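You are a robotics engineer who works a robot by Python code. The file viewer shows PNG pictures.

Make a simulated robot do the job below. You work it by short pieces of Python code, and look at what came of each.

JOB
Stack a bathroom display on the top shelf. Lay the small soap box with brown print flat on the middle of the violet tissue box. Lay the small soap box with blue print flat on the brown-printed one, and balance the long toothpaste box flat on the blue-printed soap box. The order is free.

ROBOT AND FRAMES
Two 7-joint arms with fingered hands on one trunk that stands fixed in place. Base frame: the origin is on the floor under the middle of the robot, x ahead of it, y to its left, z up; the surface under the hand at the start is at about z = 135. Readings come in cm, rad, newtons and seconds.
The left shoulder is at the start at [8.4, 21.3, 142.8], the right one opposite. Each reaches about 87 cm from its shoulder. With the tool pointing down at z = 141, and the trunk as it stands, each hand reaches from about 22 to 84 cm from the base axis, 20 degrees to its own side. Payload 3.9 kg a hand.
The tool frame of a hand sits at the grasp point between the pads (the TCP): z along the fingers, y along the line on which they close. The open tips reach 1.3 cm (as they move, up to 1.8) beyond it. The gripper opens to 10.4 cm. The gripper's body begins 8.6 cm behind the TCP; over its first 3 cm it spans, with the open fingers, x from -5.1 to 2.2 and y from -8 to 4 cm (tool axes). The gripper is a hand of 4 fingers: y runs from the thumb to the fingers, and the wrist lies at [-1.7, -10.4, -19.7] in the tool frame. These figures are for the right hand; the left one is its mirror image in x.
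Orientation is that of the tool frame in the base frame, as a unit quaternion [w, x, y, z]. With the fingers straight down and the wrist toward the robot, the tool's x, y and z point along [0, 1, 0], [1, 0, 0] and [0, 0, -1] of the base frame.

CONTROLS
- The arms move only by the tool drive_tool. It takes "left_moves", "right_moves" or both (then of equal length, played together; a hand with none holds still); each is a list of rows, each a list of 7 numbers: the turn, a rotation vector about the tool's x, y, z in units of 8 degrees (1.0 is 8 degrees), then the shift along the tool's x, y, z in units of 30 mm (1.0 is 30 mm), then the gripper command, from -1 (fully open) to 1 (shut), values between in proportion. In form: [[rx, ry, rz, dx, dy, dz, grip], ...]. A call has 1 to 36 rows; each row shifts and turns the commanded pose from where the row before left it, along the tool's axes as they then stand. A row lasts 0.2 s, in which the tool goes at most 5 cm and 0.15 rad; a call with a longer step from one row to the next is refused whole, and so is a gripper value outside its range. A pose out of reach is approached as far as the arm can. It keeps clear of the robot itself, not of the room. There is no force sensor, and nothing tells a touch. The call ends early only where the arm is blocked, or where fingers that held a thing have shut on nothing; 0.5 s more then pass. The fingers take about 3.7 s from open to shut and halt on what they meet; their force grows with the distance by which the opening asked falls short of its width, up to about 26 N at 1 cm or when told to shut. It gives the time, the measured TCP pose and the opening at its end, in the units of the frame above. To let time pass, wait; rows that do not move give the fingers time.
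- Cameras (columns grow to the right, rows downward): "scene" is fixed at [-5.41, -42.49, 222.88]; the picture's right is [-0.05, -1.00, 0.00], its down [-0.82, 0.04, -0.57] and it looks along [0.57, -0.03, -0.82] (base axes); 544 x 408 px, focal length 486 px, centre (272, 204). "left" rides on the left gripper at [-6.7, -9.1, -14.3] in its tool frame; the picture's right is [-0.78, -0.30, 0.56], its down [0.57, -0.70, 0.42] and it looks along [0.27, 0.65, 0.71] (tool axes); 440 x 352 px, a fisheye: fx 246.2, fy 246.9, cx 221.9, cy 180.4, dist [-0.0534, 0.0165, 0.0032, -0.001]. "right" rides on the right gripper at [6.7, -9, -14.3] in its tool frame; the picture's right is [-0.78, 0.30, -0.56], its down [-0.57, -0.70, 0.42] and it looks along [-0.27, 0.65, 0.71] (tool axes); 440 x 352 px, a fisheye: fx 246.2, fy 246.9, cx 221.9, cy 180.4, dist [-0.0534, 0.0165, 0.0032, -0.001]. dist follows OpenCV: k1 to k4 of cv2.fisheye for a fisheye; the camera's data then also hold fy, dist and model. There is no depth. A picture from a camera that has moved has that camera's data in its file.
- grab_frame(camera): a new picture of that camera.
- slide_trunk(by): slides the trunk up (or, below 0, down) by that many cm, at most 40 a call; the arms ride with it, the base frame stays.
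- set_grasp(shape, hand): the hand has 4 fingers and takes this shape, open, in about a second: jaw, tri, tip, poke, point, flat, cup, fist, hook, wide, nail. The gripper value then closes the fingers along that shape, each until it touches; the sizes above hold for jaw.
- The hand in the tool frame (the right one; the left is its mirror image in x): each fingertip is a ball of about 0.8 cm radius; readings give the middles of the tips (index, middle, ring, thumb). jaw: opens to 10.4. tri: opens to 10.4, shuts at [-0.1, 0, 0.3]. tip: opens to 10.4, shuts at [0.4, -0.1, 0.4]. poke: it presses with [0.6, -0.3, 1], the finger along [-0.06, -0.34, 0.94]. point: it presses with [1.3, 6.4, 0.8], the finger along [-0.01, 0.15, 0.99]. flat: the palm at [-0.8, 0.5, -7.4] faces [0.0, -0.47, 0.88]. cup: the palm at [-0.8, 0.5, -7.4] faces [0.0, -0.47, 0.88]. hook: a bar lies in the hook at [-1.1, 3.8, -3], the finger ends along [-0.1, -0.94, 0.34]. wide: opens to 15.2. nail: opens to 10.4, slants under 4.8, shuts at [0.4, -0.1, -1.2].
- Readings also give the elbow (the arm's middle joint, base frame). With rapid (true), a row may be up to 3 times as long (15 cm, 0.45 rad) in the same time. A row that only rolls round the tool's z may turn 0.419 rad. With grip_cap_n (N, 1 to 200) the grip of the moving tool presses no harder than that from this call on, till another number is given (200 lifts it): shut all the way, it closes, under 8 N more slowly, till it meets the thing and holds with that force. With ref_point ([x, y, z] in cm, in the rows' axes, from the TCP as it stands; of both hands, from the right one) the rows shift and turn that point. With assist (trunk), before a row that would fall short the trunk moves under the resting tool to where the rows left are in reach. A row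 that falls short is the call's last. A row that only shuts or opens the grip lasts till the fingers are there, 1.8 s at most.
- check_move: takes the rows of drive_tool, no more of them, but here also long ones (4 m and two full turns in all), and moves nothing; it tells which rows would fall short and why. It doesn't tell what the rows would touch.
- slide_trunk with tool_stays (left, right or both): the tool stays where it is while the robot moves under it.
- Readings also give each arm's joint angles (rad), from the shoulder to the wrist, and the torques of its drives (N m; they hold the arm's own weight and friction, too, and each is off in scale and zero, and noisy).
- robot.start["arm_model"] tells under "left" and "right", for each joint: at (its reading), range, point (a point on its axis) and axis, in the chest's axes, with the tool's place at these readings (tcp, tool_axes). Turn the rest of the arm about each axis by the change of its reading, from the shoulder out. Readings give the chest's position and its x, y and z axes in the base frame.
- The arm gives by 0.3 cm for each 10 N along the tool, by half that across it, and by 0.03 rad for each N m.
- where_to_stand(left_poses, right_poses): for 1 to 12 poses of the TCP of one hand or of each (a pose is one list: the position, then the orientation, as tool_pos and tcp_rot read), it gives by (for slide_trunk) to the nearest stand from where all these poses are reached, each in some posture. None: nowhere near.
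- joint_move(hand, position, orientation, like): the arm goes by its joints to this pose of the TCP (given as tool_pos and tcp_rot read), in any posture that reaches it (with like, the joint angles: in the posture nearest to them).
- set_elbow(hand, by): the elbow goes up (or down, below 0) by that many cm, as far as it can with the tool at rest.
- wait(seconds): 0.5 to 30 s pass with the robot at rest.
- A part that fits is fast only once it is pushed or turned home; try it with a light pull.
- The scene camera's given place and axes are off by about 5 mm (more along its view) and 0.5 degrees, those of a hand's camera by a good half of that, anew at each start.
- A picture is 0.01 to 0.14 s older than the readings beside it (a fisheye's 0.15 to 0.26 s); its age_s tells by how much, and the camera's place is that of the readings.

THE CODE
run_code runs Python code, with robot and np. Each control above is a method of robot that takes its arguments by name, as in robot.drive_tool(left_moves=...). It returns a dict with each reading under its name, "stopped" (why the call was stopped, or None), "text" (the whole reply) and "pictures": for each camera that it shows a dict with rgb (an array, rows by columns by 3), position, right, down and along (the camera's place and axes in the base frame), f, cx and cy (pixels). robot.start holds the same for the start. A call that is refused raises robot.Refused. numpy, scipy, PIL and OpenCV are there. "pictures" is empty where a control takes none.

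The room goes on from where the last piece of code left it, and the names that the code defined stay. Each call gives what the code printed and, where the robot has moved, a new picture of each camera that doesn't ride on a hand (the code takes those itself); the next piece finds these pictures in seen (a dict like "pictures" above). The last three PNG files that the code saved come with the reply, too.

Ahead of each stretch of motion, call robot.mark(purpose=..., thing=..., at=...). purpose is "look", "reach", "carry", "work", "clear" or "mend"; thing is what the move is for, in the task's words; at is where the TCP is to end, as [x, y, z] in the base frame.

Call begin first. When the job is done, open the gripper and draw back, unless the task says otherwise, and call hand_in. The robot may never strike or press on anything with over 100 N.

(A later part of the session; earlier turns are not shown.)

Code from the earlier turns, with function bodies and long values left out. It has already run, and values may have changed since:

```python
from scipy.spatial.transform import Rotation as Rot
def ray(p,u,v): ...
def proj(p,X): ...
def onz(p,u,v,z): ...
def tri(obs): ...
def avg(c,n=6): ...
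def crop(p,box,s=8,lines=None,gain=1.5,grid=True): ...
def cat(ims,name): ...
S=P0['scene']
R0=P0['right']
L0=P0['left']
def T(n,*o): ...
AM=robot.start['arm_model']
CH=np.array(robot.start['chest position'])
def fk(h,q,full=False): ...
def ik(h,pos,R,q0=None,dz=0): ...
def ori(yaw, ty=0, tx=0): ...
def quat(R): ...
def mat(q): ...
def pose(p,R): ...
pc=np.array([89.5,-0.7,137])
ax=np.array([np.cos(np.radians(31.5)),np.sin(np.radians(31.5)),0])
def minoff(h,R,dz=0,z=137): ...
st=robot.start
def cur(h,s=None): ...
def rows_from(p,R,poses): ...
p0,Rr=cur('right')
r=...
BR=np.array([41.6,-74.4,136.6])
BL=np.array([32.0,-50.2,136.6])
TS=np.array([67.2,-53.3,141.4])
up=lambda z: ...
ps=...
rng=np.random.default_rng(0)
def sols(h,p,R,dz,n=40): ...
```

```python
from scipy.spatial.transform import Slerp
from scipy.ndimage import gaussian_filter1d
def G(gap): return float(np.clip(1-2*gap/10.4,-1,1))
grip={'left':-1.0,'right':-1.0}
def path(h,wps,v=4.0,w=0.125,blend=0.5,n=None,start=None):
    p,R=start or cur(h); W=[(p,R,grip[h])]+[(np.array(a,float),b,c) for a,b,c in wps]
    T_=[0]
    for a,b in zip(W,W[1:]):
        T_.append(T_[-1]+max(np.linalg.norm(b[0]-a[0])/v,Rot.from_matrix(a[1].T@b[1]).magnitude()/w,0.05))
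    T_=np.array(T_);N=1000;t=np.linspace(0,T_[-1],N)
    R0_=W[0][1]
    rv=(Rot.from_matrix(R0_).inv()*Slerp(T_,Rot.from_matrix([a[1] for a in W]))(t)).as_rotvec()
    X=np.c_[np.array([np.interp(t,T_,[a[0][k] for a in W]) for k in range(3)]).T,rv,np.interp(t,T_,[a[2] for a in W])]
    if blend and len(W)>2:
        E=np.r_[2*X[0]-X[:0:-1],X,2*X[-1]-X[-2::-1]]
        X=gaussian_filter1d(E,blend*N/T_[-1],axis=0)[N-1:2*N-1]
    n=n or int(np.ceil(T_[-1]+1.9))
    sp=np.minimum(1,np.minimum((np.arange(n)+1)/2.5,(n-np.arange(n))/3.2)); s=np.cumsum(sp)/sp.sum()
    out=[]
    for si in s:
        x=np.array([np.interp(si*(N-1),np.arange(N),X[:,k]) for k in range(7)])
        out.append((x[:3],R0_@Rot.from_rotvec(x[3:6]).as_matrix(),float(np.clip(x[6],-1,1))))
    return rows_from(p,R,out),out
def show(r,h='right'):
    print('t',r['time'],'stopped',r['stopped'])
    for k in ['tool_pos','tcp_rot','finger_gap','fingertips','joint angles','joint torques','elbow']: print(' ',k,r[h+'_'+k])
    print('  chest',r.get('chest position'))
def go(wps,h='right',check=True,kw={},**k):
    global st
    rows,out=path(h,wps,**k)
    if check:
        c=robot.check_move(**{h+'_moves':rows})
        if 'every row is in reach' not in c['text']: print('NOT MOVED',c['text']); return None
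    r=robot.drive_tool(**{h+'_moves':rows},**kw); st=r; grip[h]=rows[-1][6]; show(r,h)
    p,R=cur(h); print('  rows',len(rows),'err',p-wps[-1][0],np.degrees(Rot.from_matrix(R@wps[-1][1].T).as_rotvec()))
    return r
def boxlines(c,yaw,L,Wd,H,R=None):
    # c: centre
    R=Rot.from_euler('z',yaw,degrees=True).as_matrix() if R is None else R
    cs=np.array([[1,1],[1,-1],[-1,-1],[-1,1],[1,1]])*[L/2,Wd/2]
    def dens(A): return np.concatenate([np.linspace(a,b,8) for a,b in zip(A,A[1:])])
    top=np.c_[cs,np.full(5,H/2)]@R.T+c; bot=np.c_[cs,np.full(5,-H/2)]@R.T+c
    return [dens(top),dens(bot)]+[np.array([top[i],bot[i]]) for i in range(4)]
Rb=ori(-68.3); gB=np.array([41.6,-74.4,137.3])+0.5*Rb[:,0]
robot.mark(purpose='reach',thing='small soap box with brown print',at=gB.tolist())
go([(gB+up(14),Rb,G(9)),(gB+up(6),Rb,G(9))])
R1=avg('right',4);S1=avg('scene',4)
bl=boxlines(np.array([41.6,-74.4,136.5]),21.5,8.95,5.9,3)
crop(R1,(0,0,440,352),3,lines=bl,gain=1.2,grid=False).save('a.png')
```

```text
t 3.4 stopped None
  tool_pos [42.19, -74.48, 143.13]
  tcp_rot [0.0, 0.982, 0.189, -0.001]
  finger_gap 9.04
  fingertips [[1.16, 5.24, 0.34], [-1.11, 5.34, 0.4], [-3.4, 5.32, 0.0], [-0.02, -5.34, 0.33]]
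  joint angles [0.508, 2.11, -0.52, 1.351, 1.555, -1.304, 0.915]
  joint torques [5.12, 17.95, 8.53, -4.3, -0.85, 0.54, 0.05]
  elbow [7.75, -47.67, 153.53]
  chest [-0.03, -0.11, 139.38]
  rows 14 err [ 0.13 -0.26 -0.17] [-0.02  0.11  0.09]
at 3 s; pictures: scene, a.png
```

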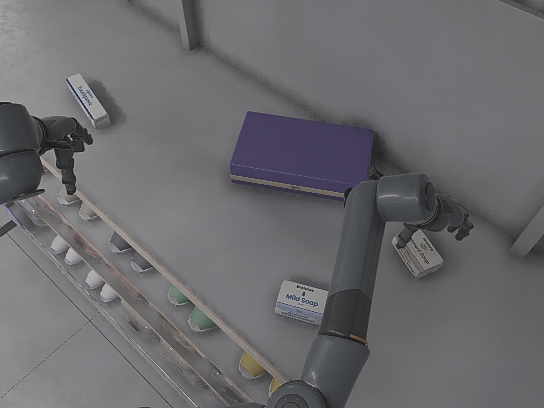

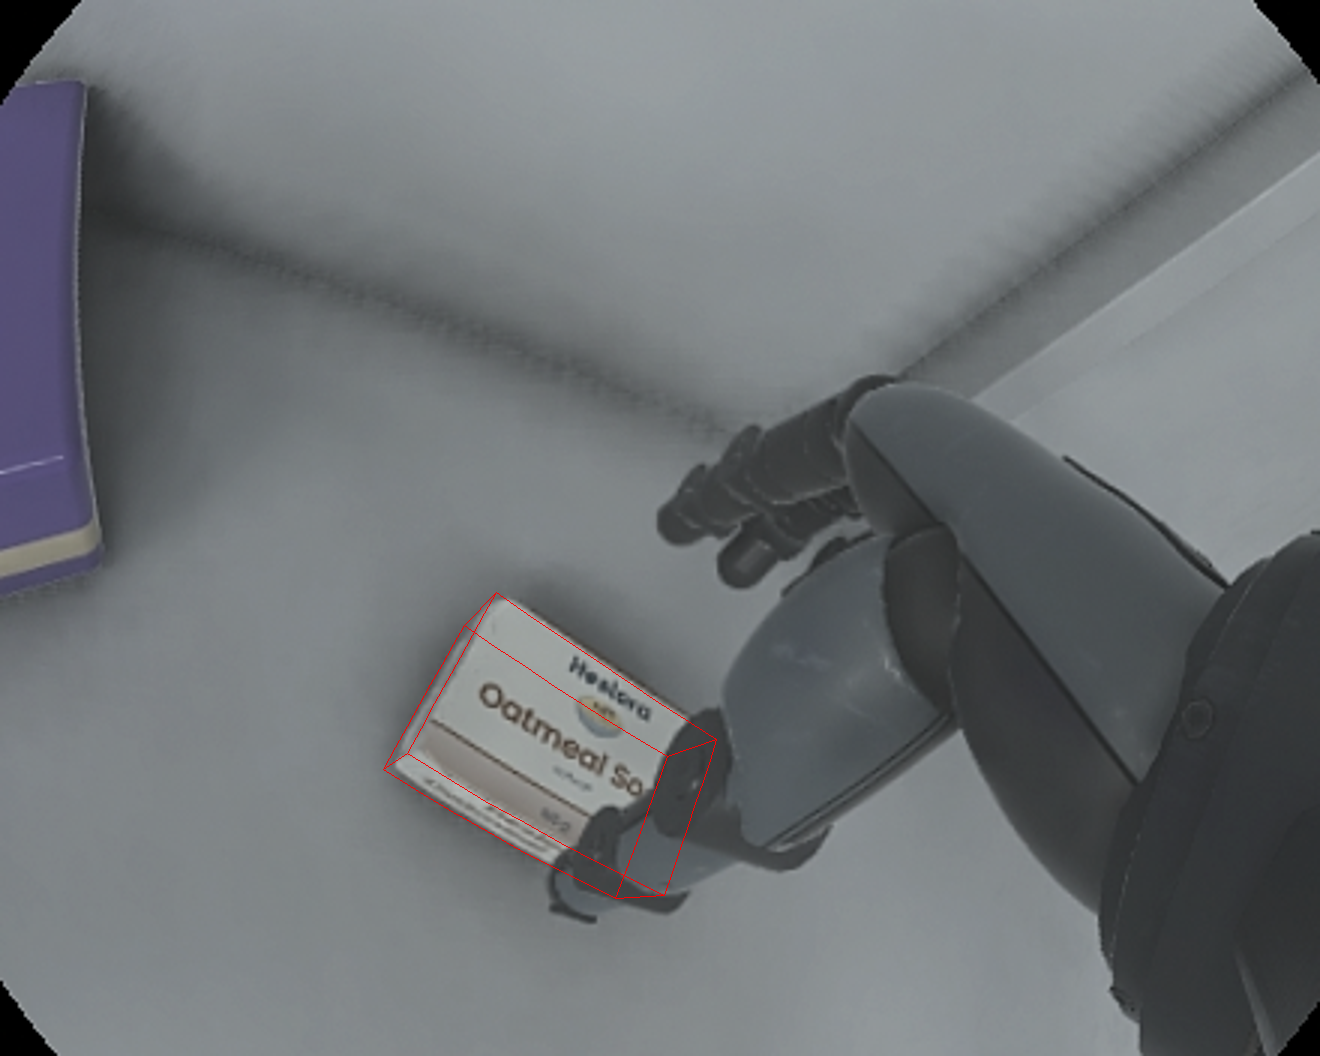

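```python
T('brown logo',(S,423.7,246),(R0,282.7,288.7),(R1,599/3-.5,716/3-.5))
gB[2]=137.1
robot.mark(purpose='reach',thing='small soap box with brown print',at=gB.tolist())
go([(gB,Rb,G(8.2))],v=3)
def squeeze(g,cap=None,n=1,h='right'):
    global st
    kw={} if cap is None else {'grip_cap_n':cap}
    r=robot.drive_tool(**{h+'_moves':[[0,0,0,0,0,0,g]]*n},**kw); st=r; grip[h]=g; show(r,h); return r
squeeze(1,14)
R2=avg('right',4)
crop(R2,(110,90,330,330),4,lines=bl,gain=1.2).save('a.png')
```

```text
brown logo [ 42.06 -75.34 138.51] [0.16, 0.21, 0.07]
t 4.8 stopped None
  tool_pos [42.02, -73.84, 137.18]
  tcp_rot [0.0, 0.982, 0.189, -0.001]
  finger_gap 8.11
  fingertips [[1.13, 4.81, 0.45], [-1.06, 4.78, 0.34], [-3.49, 4.85, -0.04], [-0.05, -5.01, 0.24]]
  joint angles [0.499, 2.201, -0.731, 1.515, 1.616, -1.094, 1.033]
  joint torques [4.57, 16.77, 8.38, -6.46, -0.81, 0.37, -0.01]
  elbow [6.09, -46.79, 154.98]
  chest [-0.08, -0.19, 139.3]
  rows 4 err [-0.04  0.38  0.08] [-0.02  0.11  0.09]
t 6.7 stopped None
  tool_pos [42.17, -73.9, 137.13]
  tcp_rot [0.0, 0.982, 0.191, -0.002]
  finger_gap 5.61
  fingertips [[1.0, 3.58, 0.38], [-1.15, 3.57, 0.34], [-3.27, 3.55, 0.14], [0.0, -3.7, 0.3]]
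  joint angles [0.499, 2.199, -0.731, 1.515, 1.616, -1.094, 1.033]
  joint torques [4.57, 17.42, 8.58, -6.54, -0.88, 0.41, 0.01]
  elbow [6.27, -46.65, 155.17]
  chest [-0.05, -0.21, 139.3]
at 7 s; pictures: scene, a.png
```

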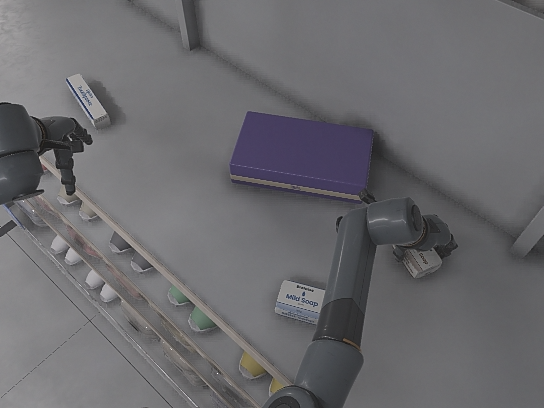

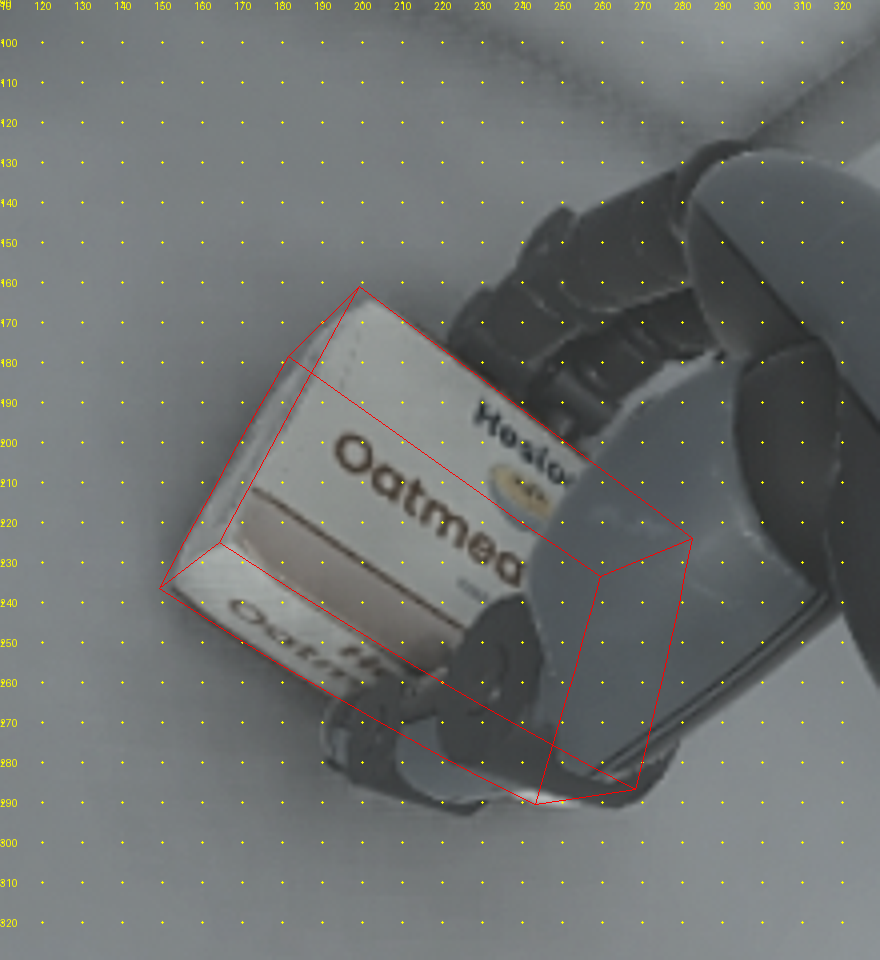

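```python
p,R=cur('right'); offB=R.T@(np.array([41.55,-74.3,136.5])-p); RoB=R.T@Rot.from_euler('z',21.7,degrees=True).as_matrix(); print(offB)
Rs=ori(-15); tB=TS+up(1.5)-Rs@offB; print(tB)
robot.mark(purpose='carry',thing='small soap box with brown print',at=tB.tolist())
go([(p+up(5),R,1),(p+[5,4,10.5],ori(-58),1),(tB+[-2,-1.5,4],ori(-18),1),(tB+up(2),Rs,1)],v=3.5)
R3=avg('right',4);S3=avg('scene',4);L3=avg('left',4)
p,R=cur('right')
tl=boxlines(TS-up(3.2),75,29.75,16.75,6.4)
hl=boxlines(p+R@offB,0,8.95,5.9,3,R@RoB)
crop(R3,(0,0,440,352),3,lines=tl+hl,gain=1.2,grid=False).save('a.png')
crop(S3,(215,90,385,215),6,lines=tl+hl,gain=1.4).save('b.png')
```

```text
[-0.72  0.14  0.63]
[ 67.25 -52.57 143.53]
t 8.0 stopped stopped in row 5 (right hand): the held thing left the tool; the commanded pose is now the measured one
  tool_pos [47.17, -69.83, 147.03]
  tcp_rot [0.0, 0.961, 0.275, 0.003]
  finger_gap 3.15
  fingertips [[0.94, 2.44, 0.36], [-1.17, 2.56, 0.38], [-3.18, 2.88, 0.16], [0.04, -2.19, 0.29]]
  joint angles [0.731, 1.772, -0.251, 1.288, 1.194, -1.614, 0.75]
  joint torques [6.49, 16.43, 7.78, 0.22, -0.78, 0.54, 0.01]
  elbow [12.8, -49.77, 147.5]
  chest [0.17, -0.03, 139.38]
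  rows 14 err [-20.08 -17.26   1.5 ] [  0.21  -0.28 -43.06]
at 9 s; pictures: scene, a.png, b.png
```

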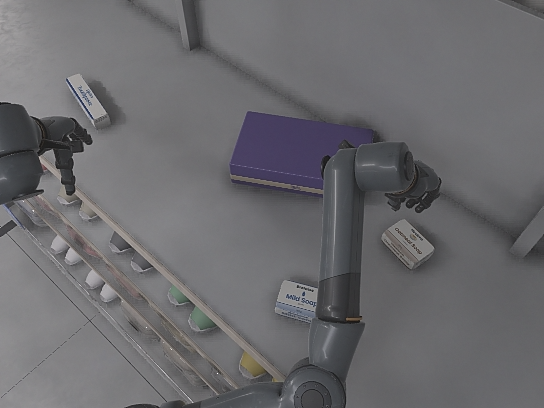

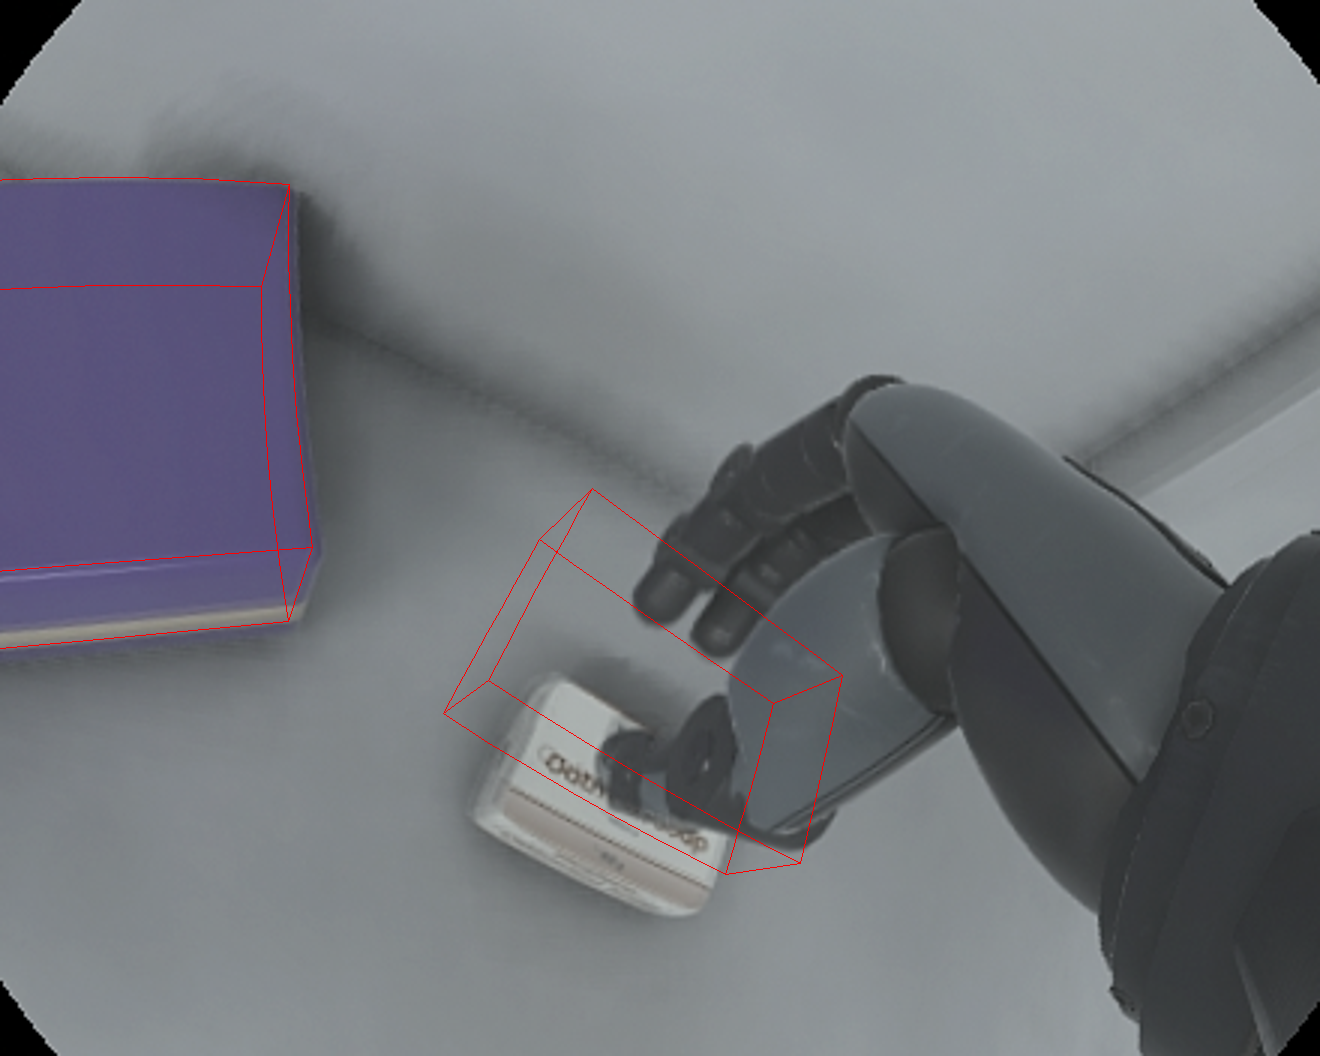

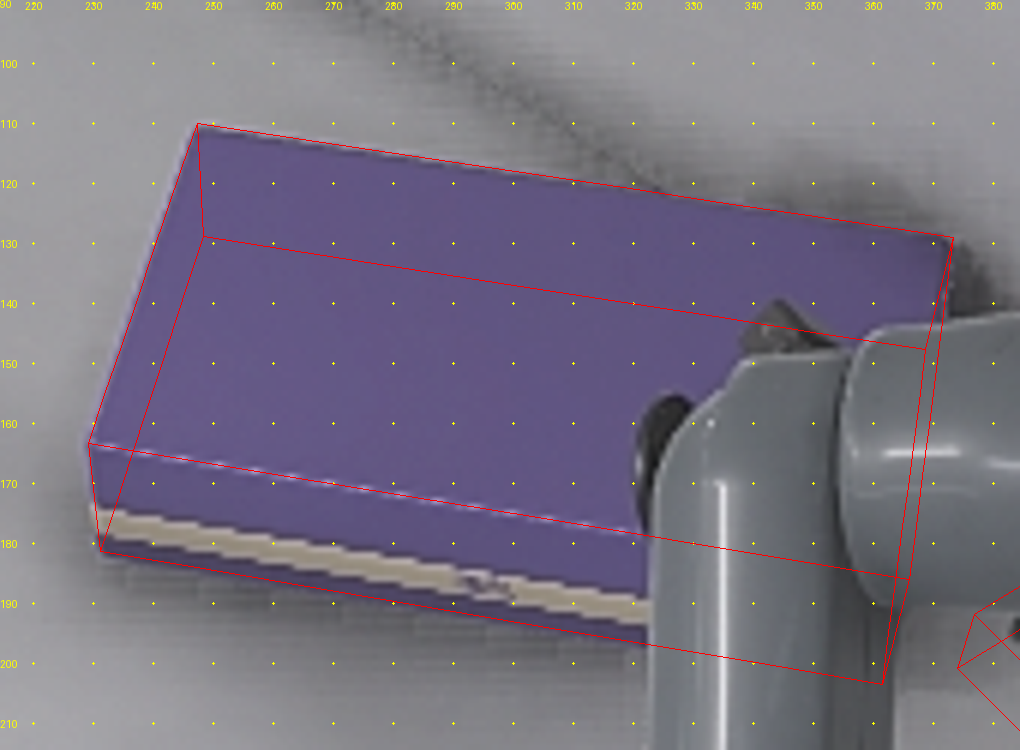

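```python
R4=avg('right',6);S4=avg('scene',6)
print(st['text'])
cat([crop(R4,(145,212,255,320),8,gain=1.3),crop(S4,(372,208,447,280),10,gain=1.4)],'a.png')
cat([crop(R1,(120,188,240,305),8,gain=1.3),crop(R2,(140,150,260,280),7,gain=1.5)],'b.png')
```

```text
time: 8.0
left_tool_pos: [55.07, -8.93, 152.88]
left_tcp_rot: [0.0, 0.707, 0.708, -0.001]
left_finger_gap: 10.37
left_shape: jaw
left_fingertips: [[-1.16, 5.95, 0.24], [1.14, 6.01, 0.47], [3.58, 5.96, 0.05], [0.08, -6.01, 0.06]]
left_joint angles: [2.386, 0.675, -1.559, 1.47, 1.81, -1.44, 1.279]
left_joint torques: [14.79, 5.91, 5.86, -6.75, -1.5, 0.0, -0.06]
left_elbow: [27.45, 22.66, 164.48]
right_tool_pos: [47.17, -69.83, 147.03]
right_tcp_rot: [0.0, 0.961, 0.275, 0.003]
right_finger_gap: 3.15
right_shape: jaw
right_fingertips: [[0.94, 2.44, 0.36], [-1.17, 2.56, 0.38], [-3.18, 2.88, 0.16], [0.04, -2.19, 0.29]]
right_joint angles: [0.731, 1.772, -0.251, 1.288, 1.194, -1.614, 0.75]
right_joint torques: [6.49, 16.43, 7.78, 0.22, -0.78, 0.54, 0.01]
right_elbow: [12.8, -49.77, 147.5]
right joints allow a turn about the tool's z of: [0.873, -1.222]
trunk travel left (down, up): [-84.6, 9.4]
chest position: [0.17, -0.03, 139.38]
chest axes: [[1.0, 0.0001, -0.0015], [-0.0001, 1.0, 0.0007], [0.0015, -0.0007, 1.0]]
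stopped in row 5 (right hand): the held thing left the tool; the commanded pose is now the measured one
at 9 s; pictures: a.png, b.png
```

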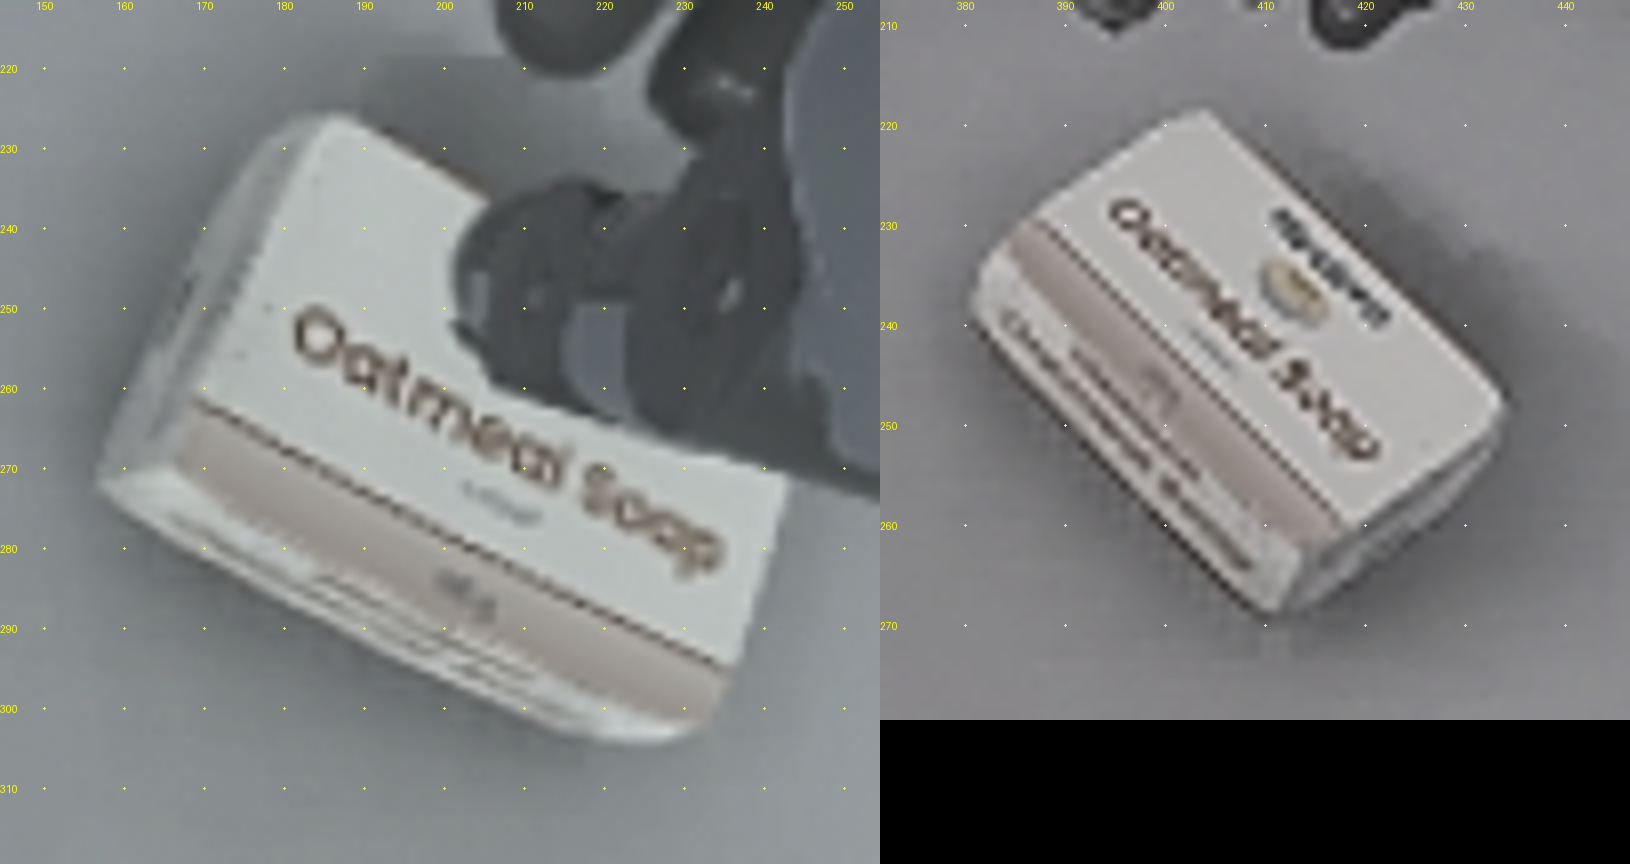

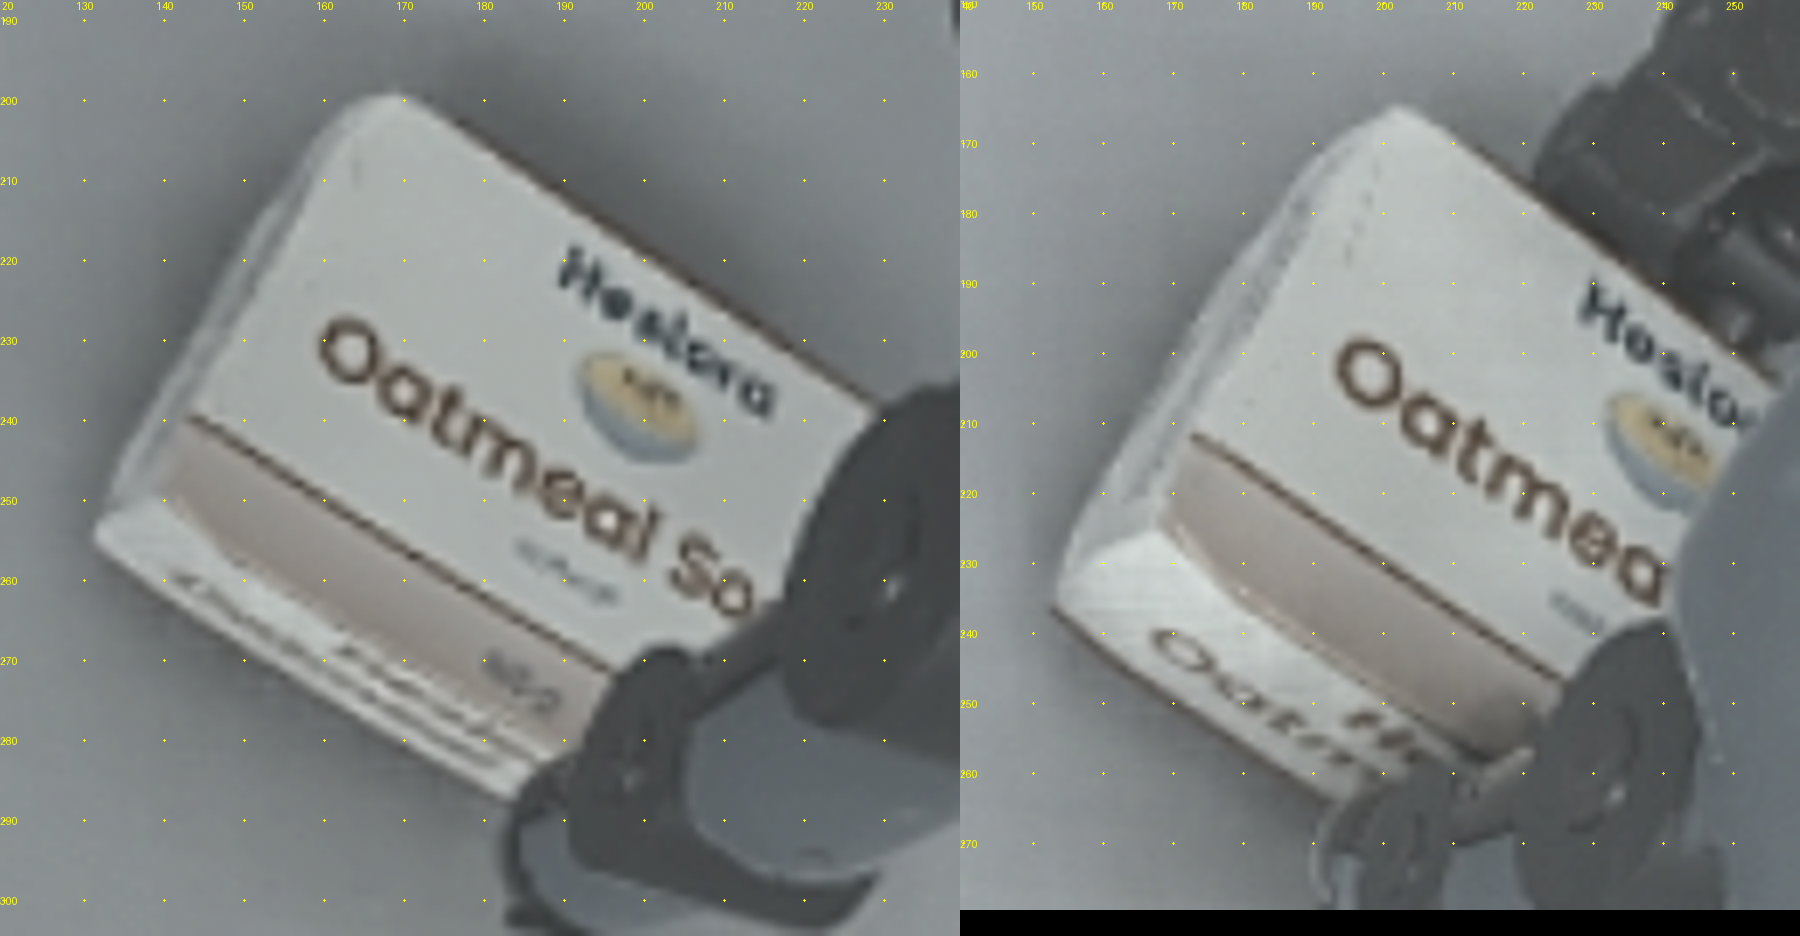

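```python
T('O old S,R1',(S,407.8,235.3),(R1,163.3,231.3))
T('O old S,R1,R0',(S,407.8,235.3),(R1,163.3,231.3),(R0,278.2,277))
T('O old R1,R2',(R2,198,203),(R1,163.3,231.3))
T('logo R1,R0',(R0,282.7,288.7),(R1,199.3,238.3))
T('O new',(S4,396,228.8),(R4,184.7,253.3))
T('line L new',(S4,386.7,229.3),(R4,168.3,261.5))
T('line R new',(S4,418.5,260.5),(R4,236,295))
T('100g new',(S4,399.5,246.7),(R4,202.7,286))
for z in [137.6,138,138.4]:
    a=onz(R4,168.3,261.5,z);b=onz(R4,236,295,z);print(z,a,b,np.linalg.norm(a-b),np.degrees(np.arctan2(*(a-b)[1::-1])))
    a=onz(S4,386.7,229.3,z);b=onz(S4,418.5,260.5,z);print('  S',a,b,np.linalg.norm(a-b),np.degrees(np.arctan2(*(a-b)[1::-1])))
    print('  O-logo R1',np.linalg.norm(onz(R1,163.3,231.3,z)-onz(R1,200.7,236.2,z)),'R2',np.linalg.norm(onz(R2,198,203,z)-onz(R2,242,211.5,z)), onz(R1,163.3,231.3,z),onz(R2,198,203,z))
cat([crop(R1,(0,15,60,215),5,lines=tl,gain=1.5),crop(R4,(50,50,130,230),5,lines=tl,gain=1.5),crop(R1,(0,140,60,215),12,gain=1.8)],'a.png')
cat([crop(R4,(60,165,130,225),12,gain=1.8)],'b.png')
```

```text
O old S,R1 [ 44.49 -72.77 138.64] [0.11, 0.11]
O old S,R1,R0 [ 44.48 -72.77 138.66] [0.12, 0.11, 0.01]
O old R1,R2 [ 44.47 -73.47 137.47] [0.01, 0.01]
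logo R1,R0 [ 42.08 -75.07 138.87] [0.09, 0.09]
O new [ 46.1  -70.64 138.72] [0.1, 0.1]
line L new [ 46.24 -68.76 138.39] [0.03, 0.03]
line R new [ 38.78 -73.64 138.36] [0.02, 0.02]
100g new [ 42.08 -70.61 138.37] [0.08, 0.08]
137.6 [ 46.2  -69.13 137.6 ] [ 38.49 -74.16 137.6 ] 9.204287559225655 33.13504200905173
  S [ 46.72 -68.98 137.6 ] [ 39.16 -73.9  137.6 ] 9.016234143188973 33.08695597740214
  O-logo R1 3.833741200990075 R2 3.894128188017522 [ 44.48 -73.41 137.6 ] [ 44.47 -73.37 137.6 ]
138 [ 46.22 -68.96 138.  ] [ 38.65 -73.9  138.  ] 9.049723536400707 33.13504200905172
  S [ 46.47 -68.85 138.  ] [ 38.96 -73.75 138.  ] 8.97394411437475 33.08695597740221
  O-logo R1 3.7561743582790896 R2 3.7803479633858896 [ 44.49 -73.21 138.  ] [ 44.48 -73.07 138.  ]
138.4 [ 46.25 -68.78 138.4 ] [ 38.8  -73.64 138.4 ] 8.895159513575754 33.135042009051745
  S [ 46.23 -68.73 138.4 ] [ 38.75 -73.61 138.4 ] 8.931654085560552 33.08695597740218
  O-logo R1 3.678607515568104 R2 3.666567738754256 [ 44.5  -73.01 138.4 ] [ 44.49 -72.77 138.4 ]
at 9 s; pictures: a.png, b.png
```

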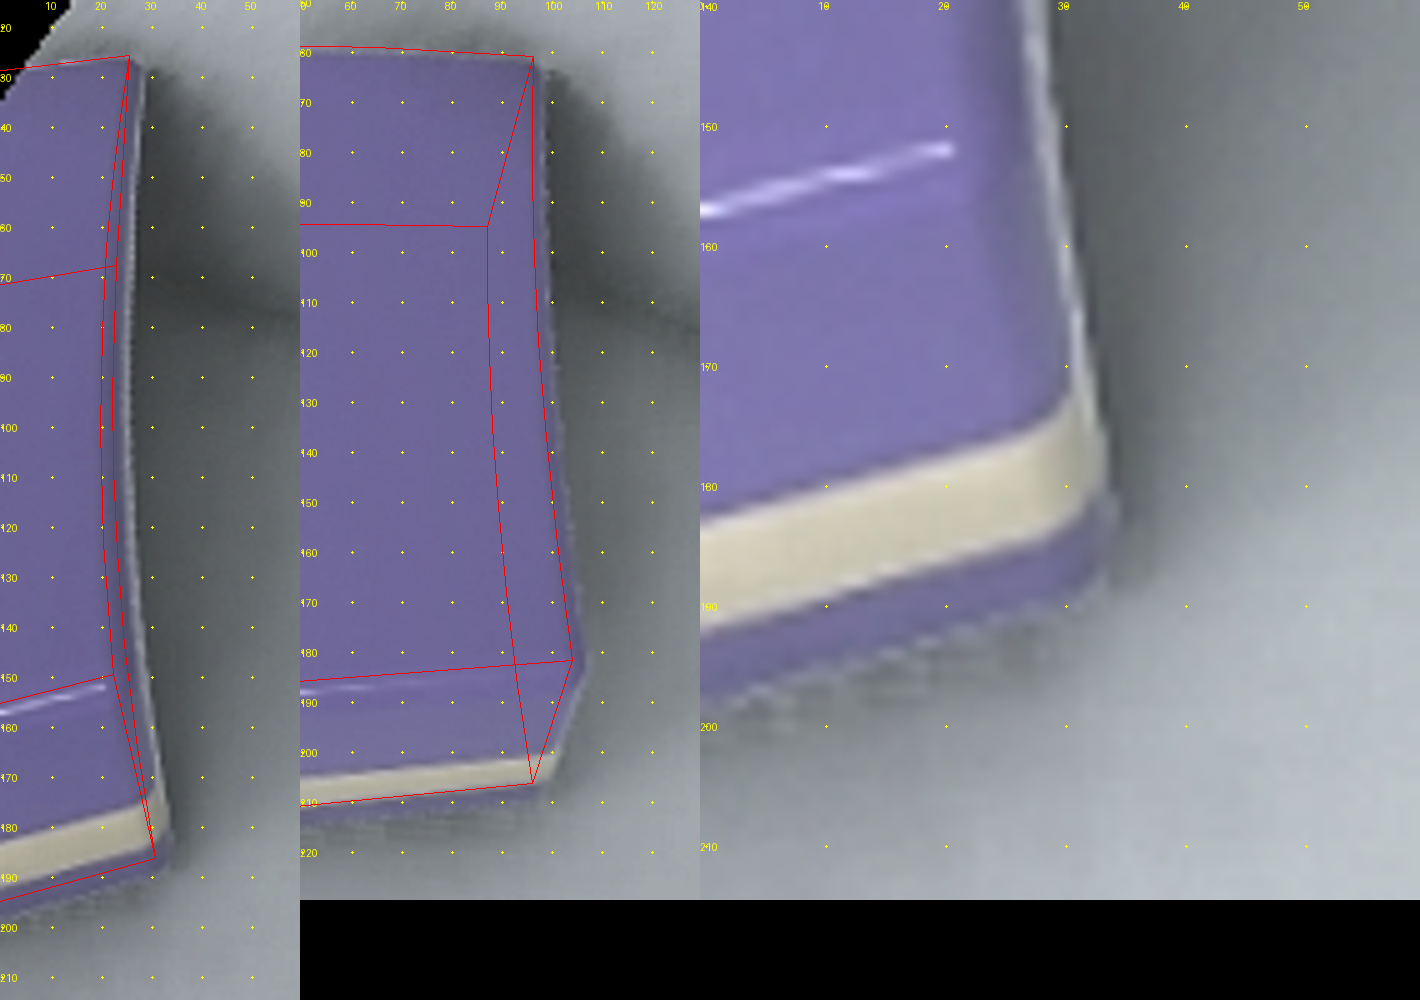

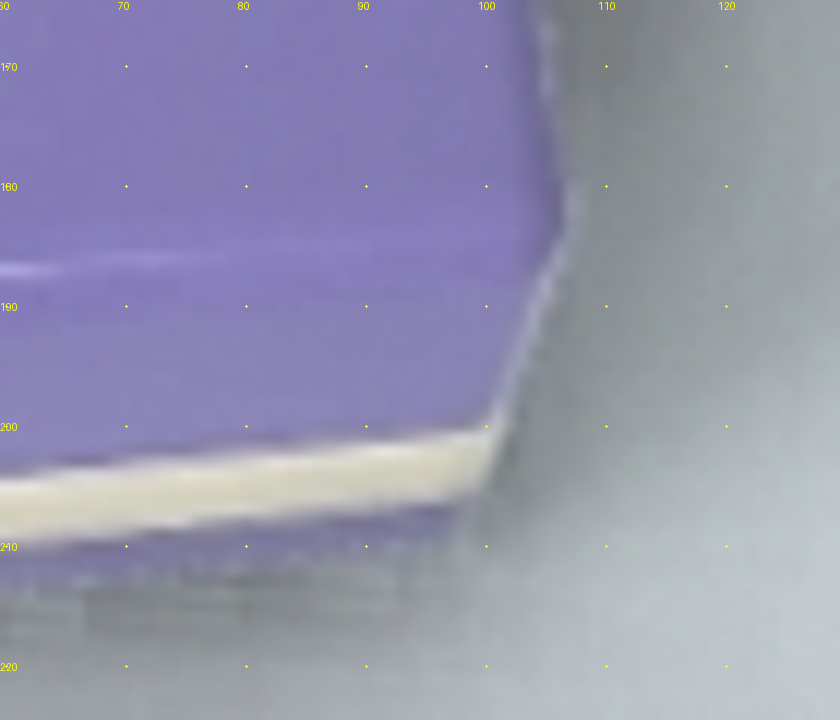

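```python
import matplotlib
```

```text
Traceback (most recent call last):
  File "code15", line 2, in <module>
    import matplotlib
ModuleNotFoundError: No module named 'matplotlib'
at 9 s; pictures: none, as the robot has not moved
```

```python
pg=np.array([42.17,-73.9,137.13]);Rg=mat([0.0,0.982,0.191,-0.002])
rows,out=path('right',[(pg+up(5),Rg,1),(pg+[5,4,10.5],ori(-58),1),(tB+[-2,-1.5,4],ori(-18),1),(tB+up(2),Rs,1)],v=3.5,start=(pg,Rg))
print([repr(r[6]) for r in rows]); print(np.array([o[0] for o in out])[:6])
def sect(p,ref,yaw,pts,z=138.3):
    o=onz(p,*ref,z); a=np.radians(yaw-90); v=np.array([np.cos(a),np.sin(a),0]); res={}
    c=np.array([(p['position']-o)@v,p['position'][2]])
    for k,uv in pts.items():
        d=ray(p,*uv); d=np.array([d@v,d[2]]); res[k]=(c,d/np.linalg.norm(d))
    return res
V={'R1':sect(R1,(170,256.7),21.7,dict(far=(200,218),band=(165,266.8),hes=(170,273.5),oat=(160,271.5),bot=(160,275.5))),
   'R2':sect(R2,(200,230),21.7,dict(far=(230,183.5),band=(190,241.7),hes=(200,253.5),oat=(182,250),bot=(172,251.5))),
   'R4':sect(R4,(200,278),33.1,dict(far=(200,232.5),band=(200,289.7),hes=(197,290.3),oat=(195,292),bot=(190,292.8))),
   'R0':sect(R0,(275.3,300),21.7,dict(far=(287.7,290),band=(270.3,300),hes=(268.3,292),oat=(265.5,298),bot=(261.3,298)))}
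for k in ['far','band','hes','oat','bot']:
    A=np.zeros((2,2));b=np.zeros(2)
    for n in V:
        c,d=V[n][k];M=np.eye(2)-np.outer(d,d);A+=M;b+=M@c
    X=np.linalg.solve(A,b)
    print(k,X,[(n,round(float((X-V[n][k][0])@[V[n][k][1][1],-V[n][k][1][0]]),2),round(float(np.degrees(np.arctan2(-V[n][k][1][1],V[n][k][1][0]))))) for n in V])
L4=avg('left',4)
cat([crop(S4,(370,140,460,225),8,gain=2.2),crop(S1,(385,180,485,260),8,gain=2.2)],'a.png')
cat([crop(R0,(50,0,135,65),10,gain=1.8),crop(S,(25,105,105,205),8,gain=2.2)],'b.png')
```

```text
['0.9999999999999997', '0.9999999999999999', '0.9999999999999999', '0.9999999999999999', '0.9999999999999999', '0.9999999999999999', '0.9999999999999999', '0.9999999999999999', '0.9999999999999999', '0.9999999999999999', '0.9999999999999999', '0.9999999999999999', '0.9999999999999999', '0.9999999999999999']
[[ 42.18 -73.89 138.47]
 [ 42.36 -73.75 141.06]
 [ 43.64 -72.73 143.68]
 [ 45.6  -71.15 145.86]
 [ 47.77 -69.36 147.36]
 [ 50.24 -67.21 147.61]]
far [  5.06 137.98] [('R1', 0.05, 58), ('R2', -0.01, 47), ('R4', -0.04, 61), ('R0', 0.0, 41)]
band [ -0.85 137.54] [('R1', 0.06, 73), ('R2', 0.12, 64), ('R4', -0.14, 74), ('R0', -0.05, 45)]
hes [ -1.   137.11] [('R1', 0.02, 74), ('R2', 0.11, 66), ('R4', -0.1, 75), ('R0', -0.04, 46)]
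oat [ -1.01 136.06] [('R1', 0.02, 75), ('R2', 0.11, 67), ('R4', -0.1, 75), ('R0', -0.03, 46)]
bot [ -0.94 134.51] [('R1', 0.01, 75), ('R2', 0.15, 69), ('R4', -0.13, 76), ('R0', -0.04, 47)]
at 9 s; pictures: a.png, b.png
```

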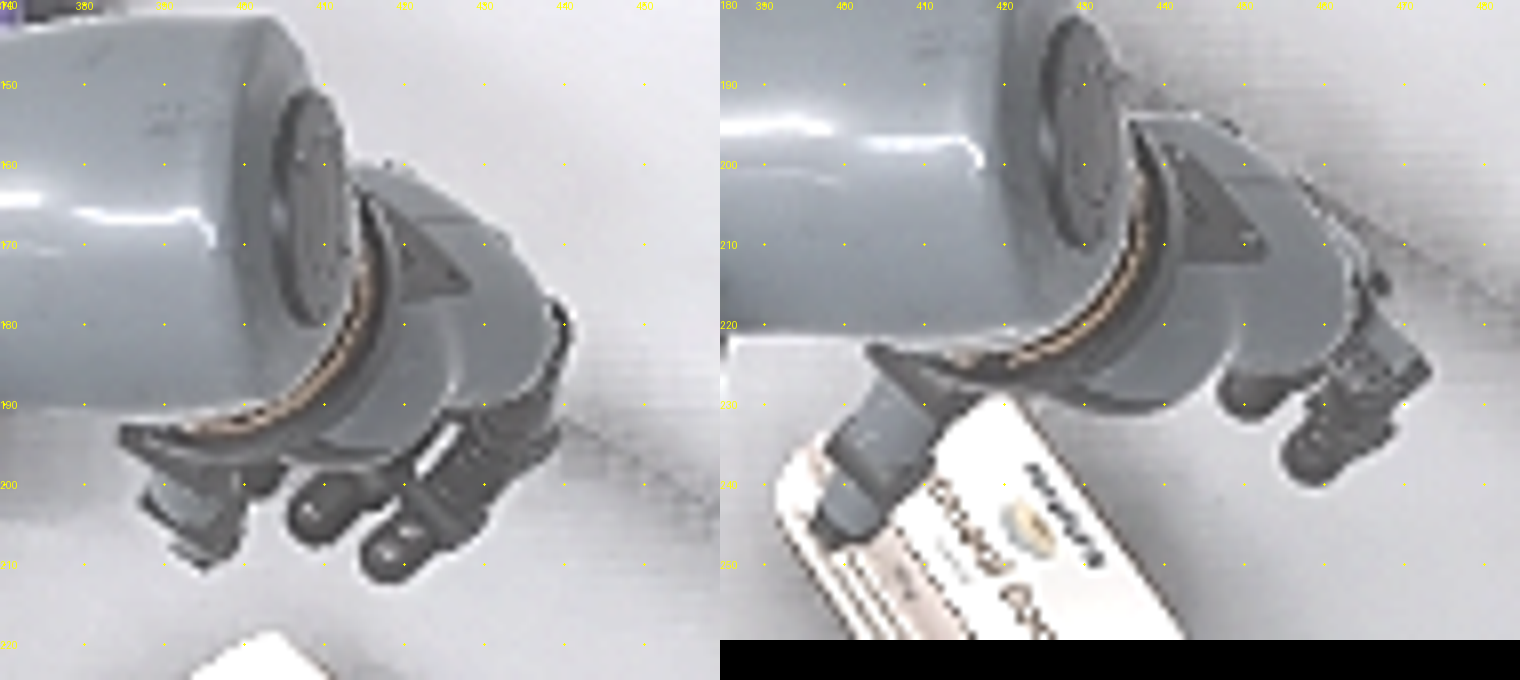

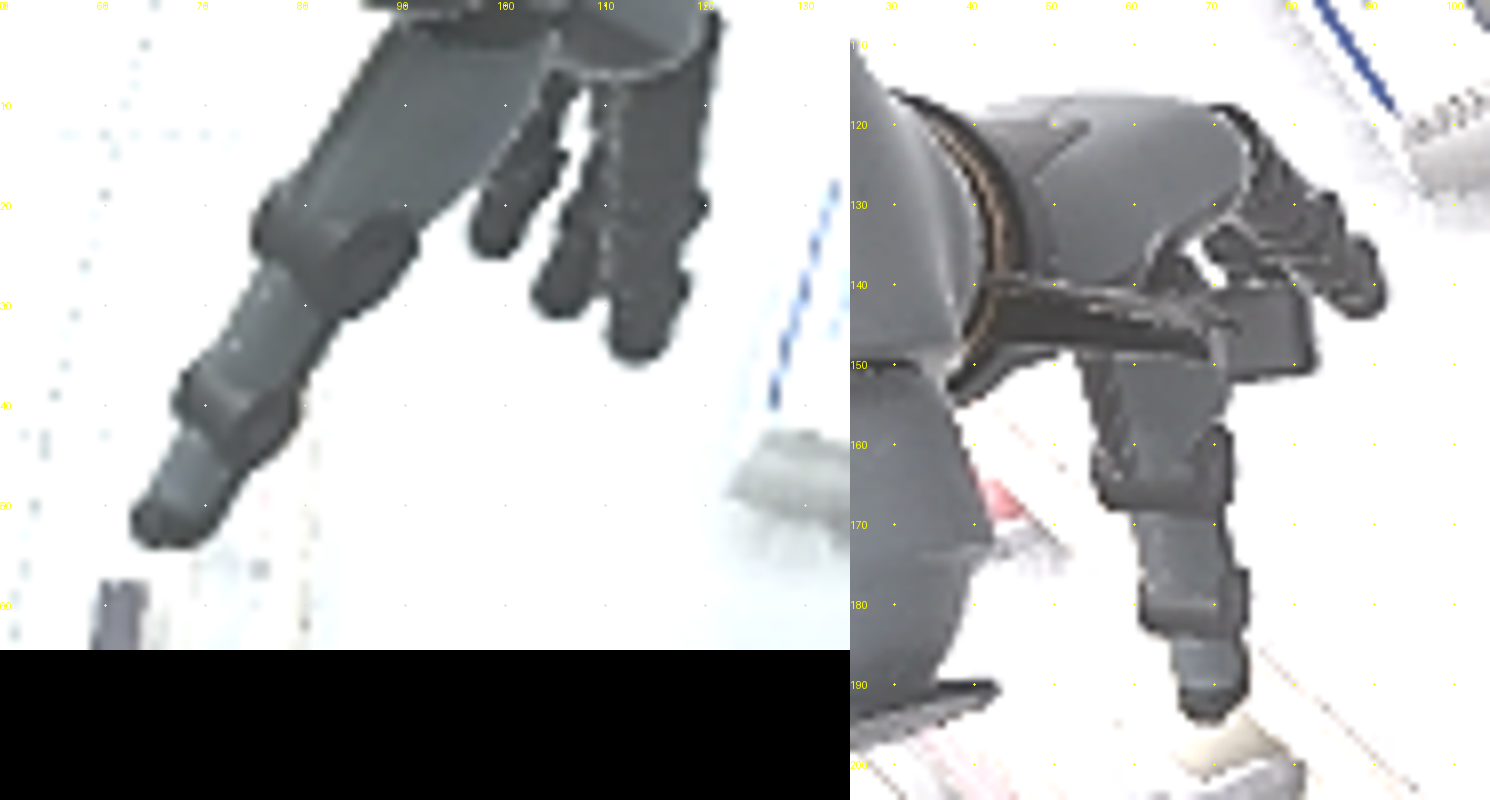

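```python
def circ(p,c,r=0.8):
    d=c-p['position'];d/=np.linalg.norm(d);a=np.cross(d,[0.3,0.2,1]);a/=np.linalg.norm(a);b=np.cross(d,a);t=np.linspace(0,2*np.pi,24)
    return c+r*(np.outer(np.cos(t),a)+np.outer(np.sin(t),b))
def tips(s,h):
    p,R=cur(h,s);return np.array(s[h+'_fingertips'])@R.T+p
st4=st
tg=np.array([[1.0, 3.58, 0.38], [-1.15, 3.57, 0.34], [-3.27, 3.55, 0.14], [0.0, -3.7, 0.3]])@Rg.T+pg
cat([crop(R4,(190,170,270,275),7,lines=[circ(R4,c) for c in tips(st4,'right')]),crop(R2,(180,155,270,300),6,lines=[circ(R2,c) for c in tg]),crop(S4,(380,180,445,220),10,lines=[circ(S4,c) for c in tips(st4,'right')],gain=2)],'a.png')
cat([crop(R0,(55,10,125,60),10,lines=[circ(R0,c) for c in tips(robot.start,'left')]),crop(L0,(175,145,235,200),10,lines=[circ(L0,c) for c in tips(robot.start,'left')]),crop(S4,(222,155,262,195),12)],'b.png')
```

```text
at 9 s; pictures: a.png, b.png
```

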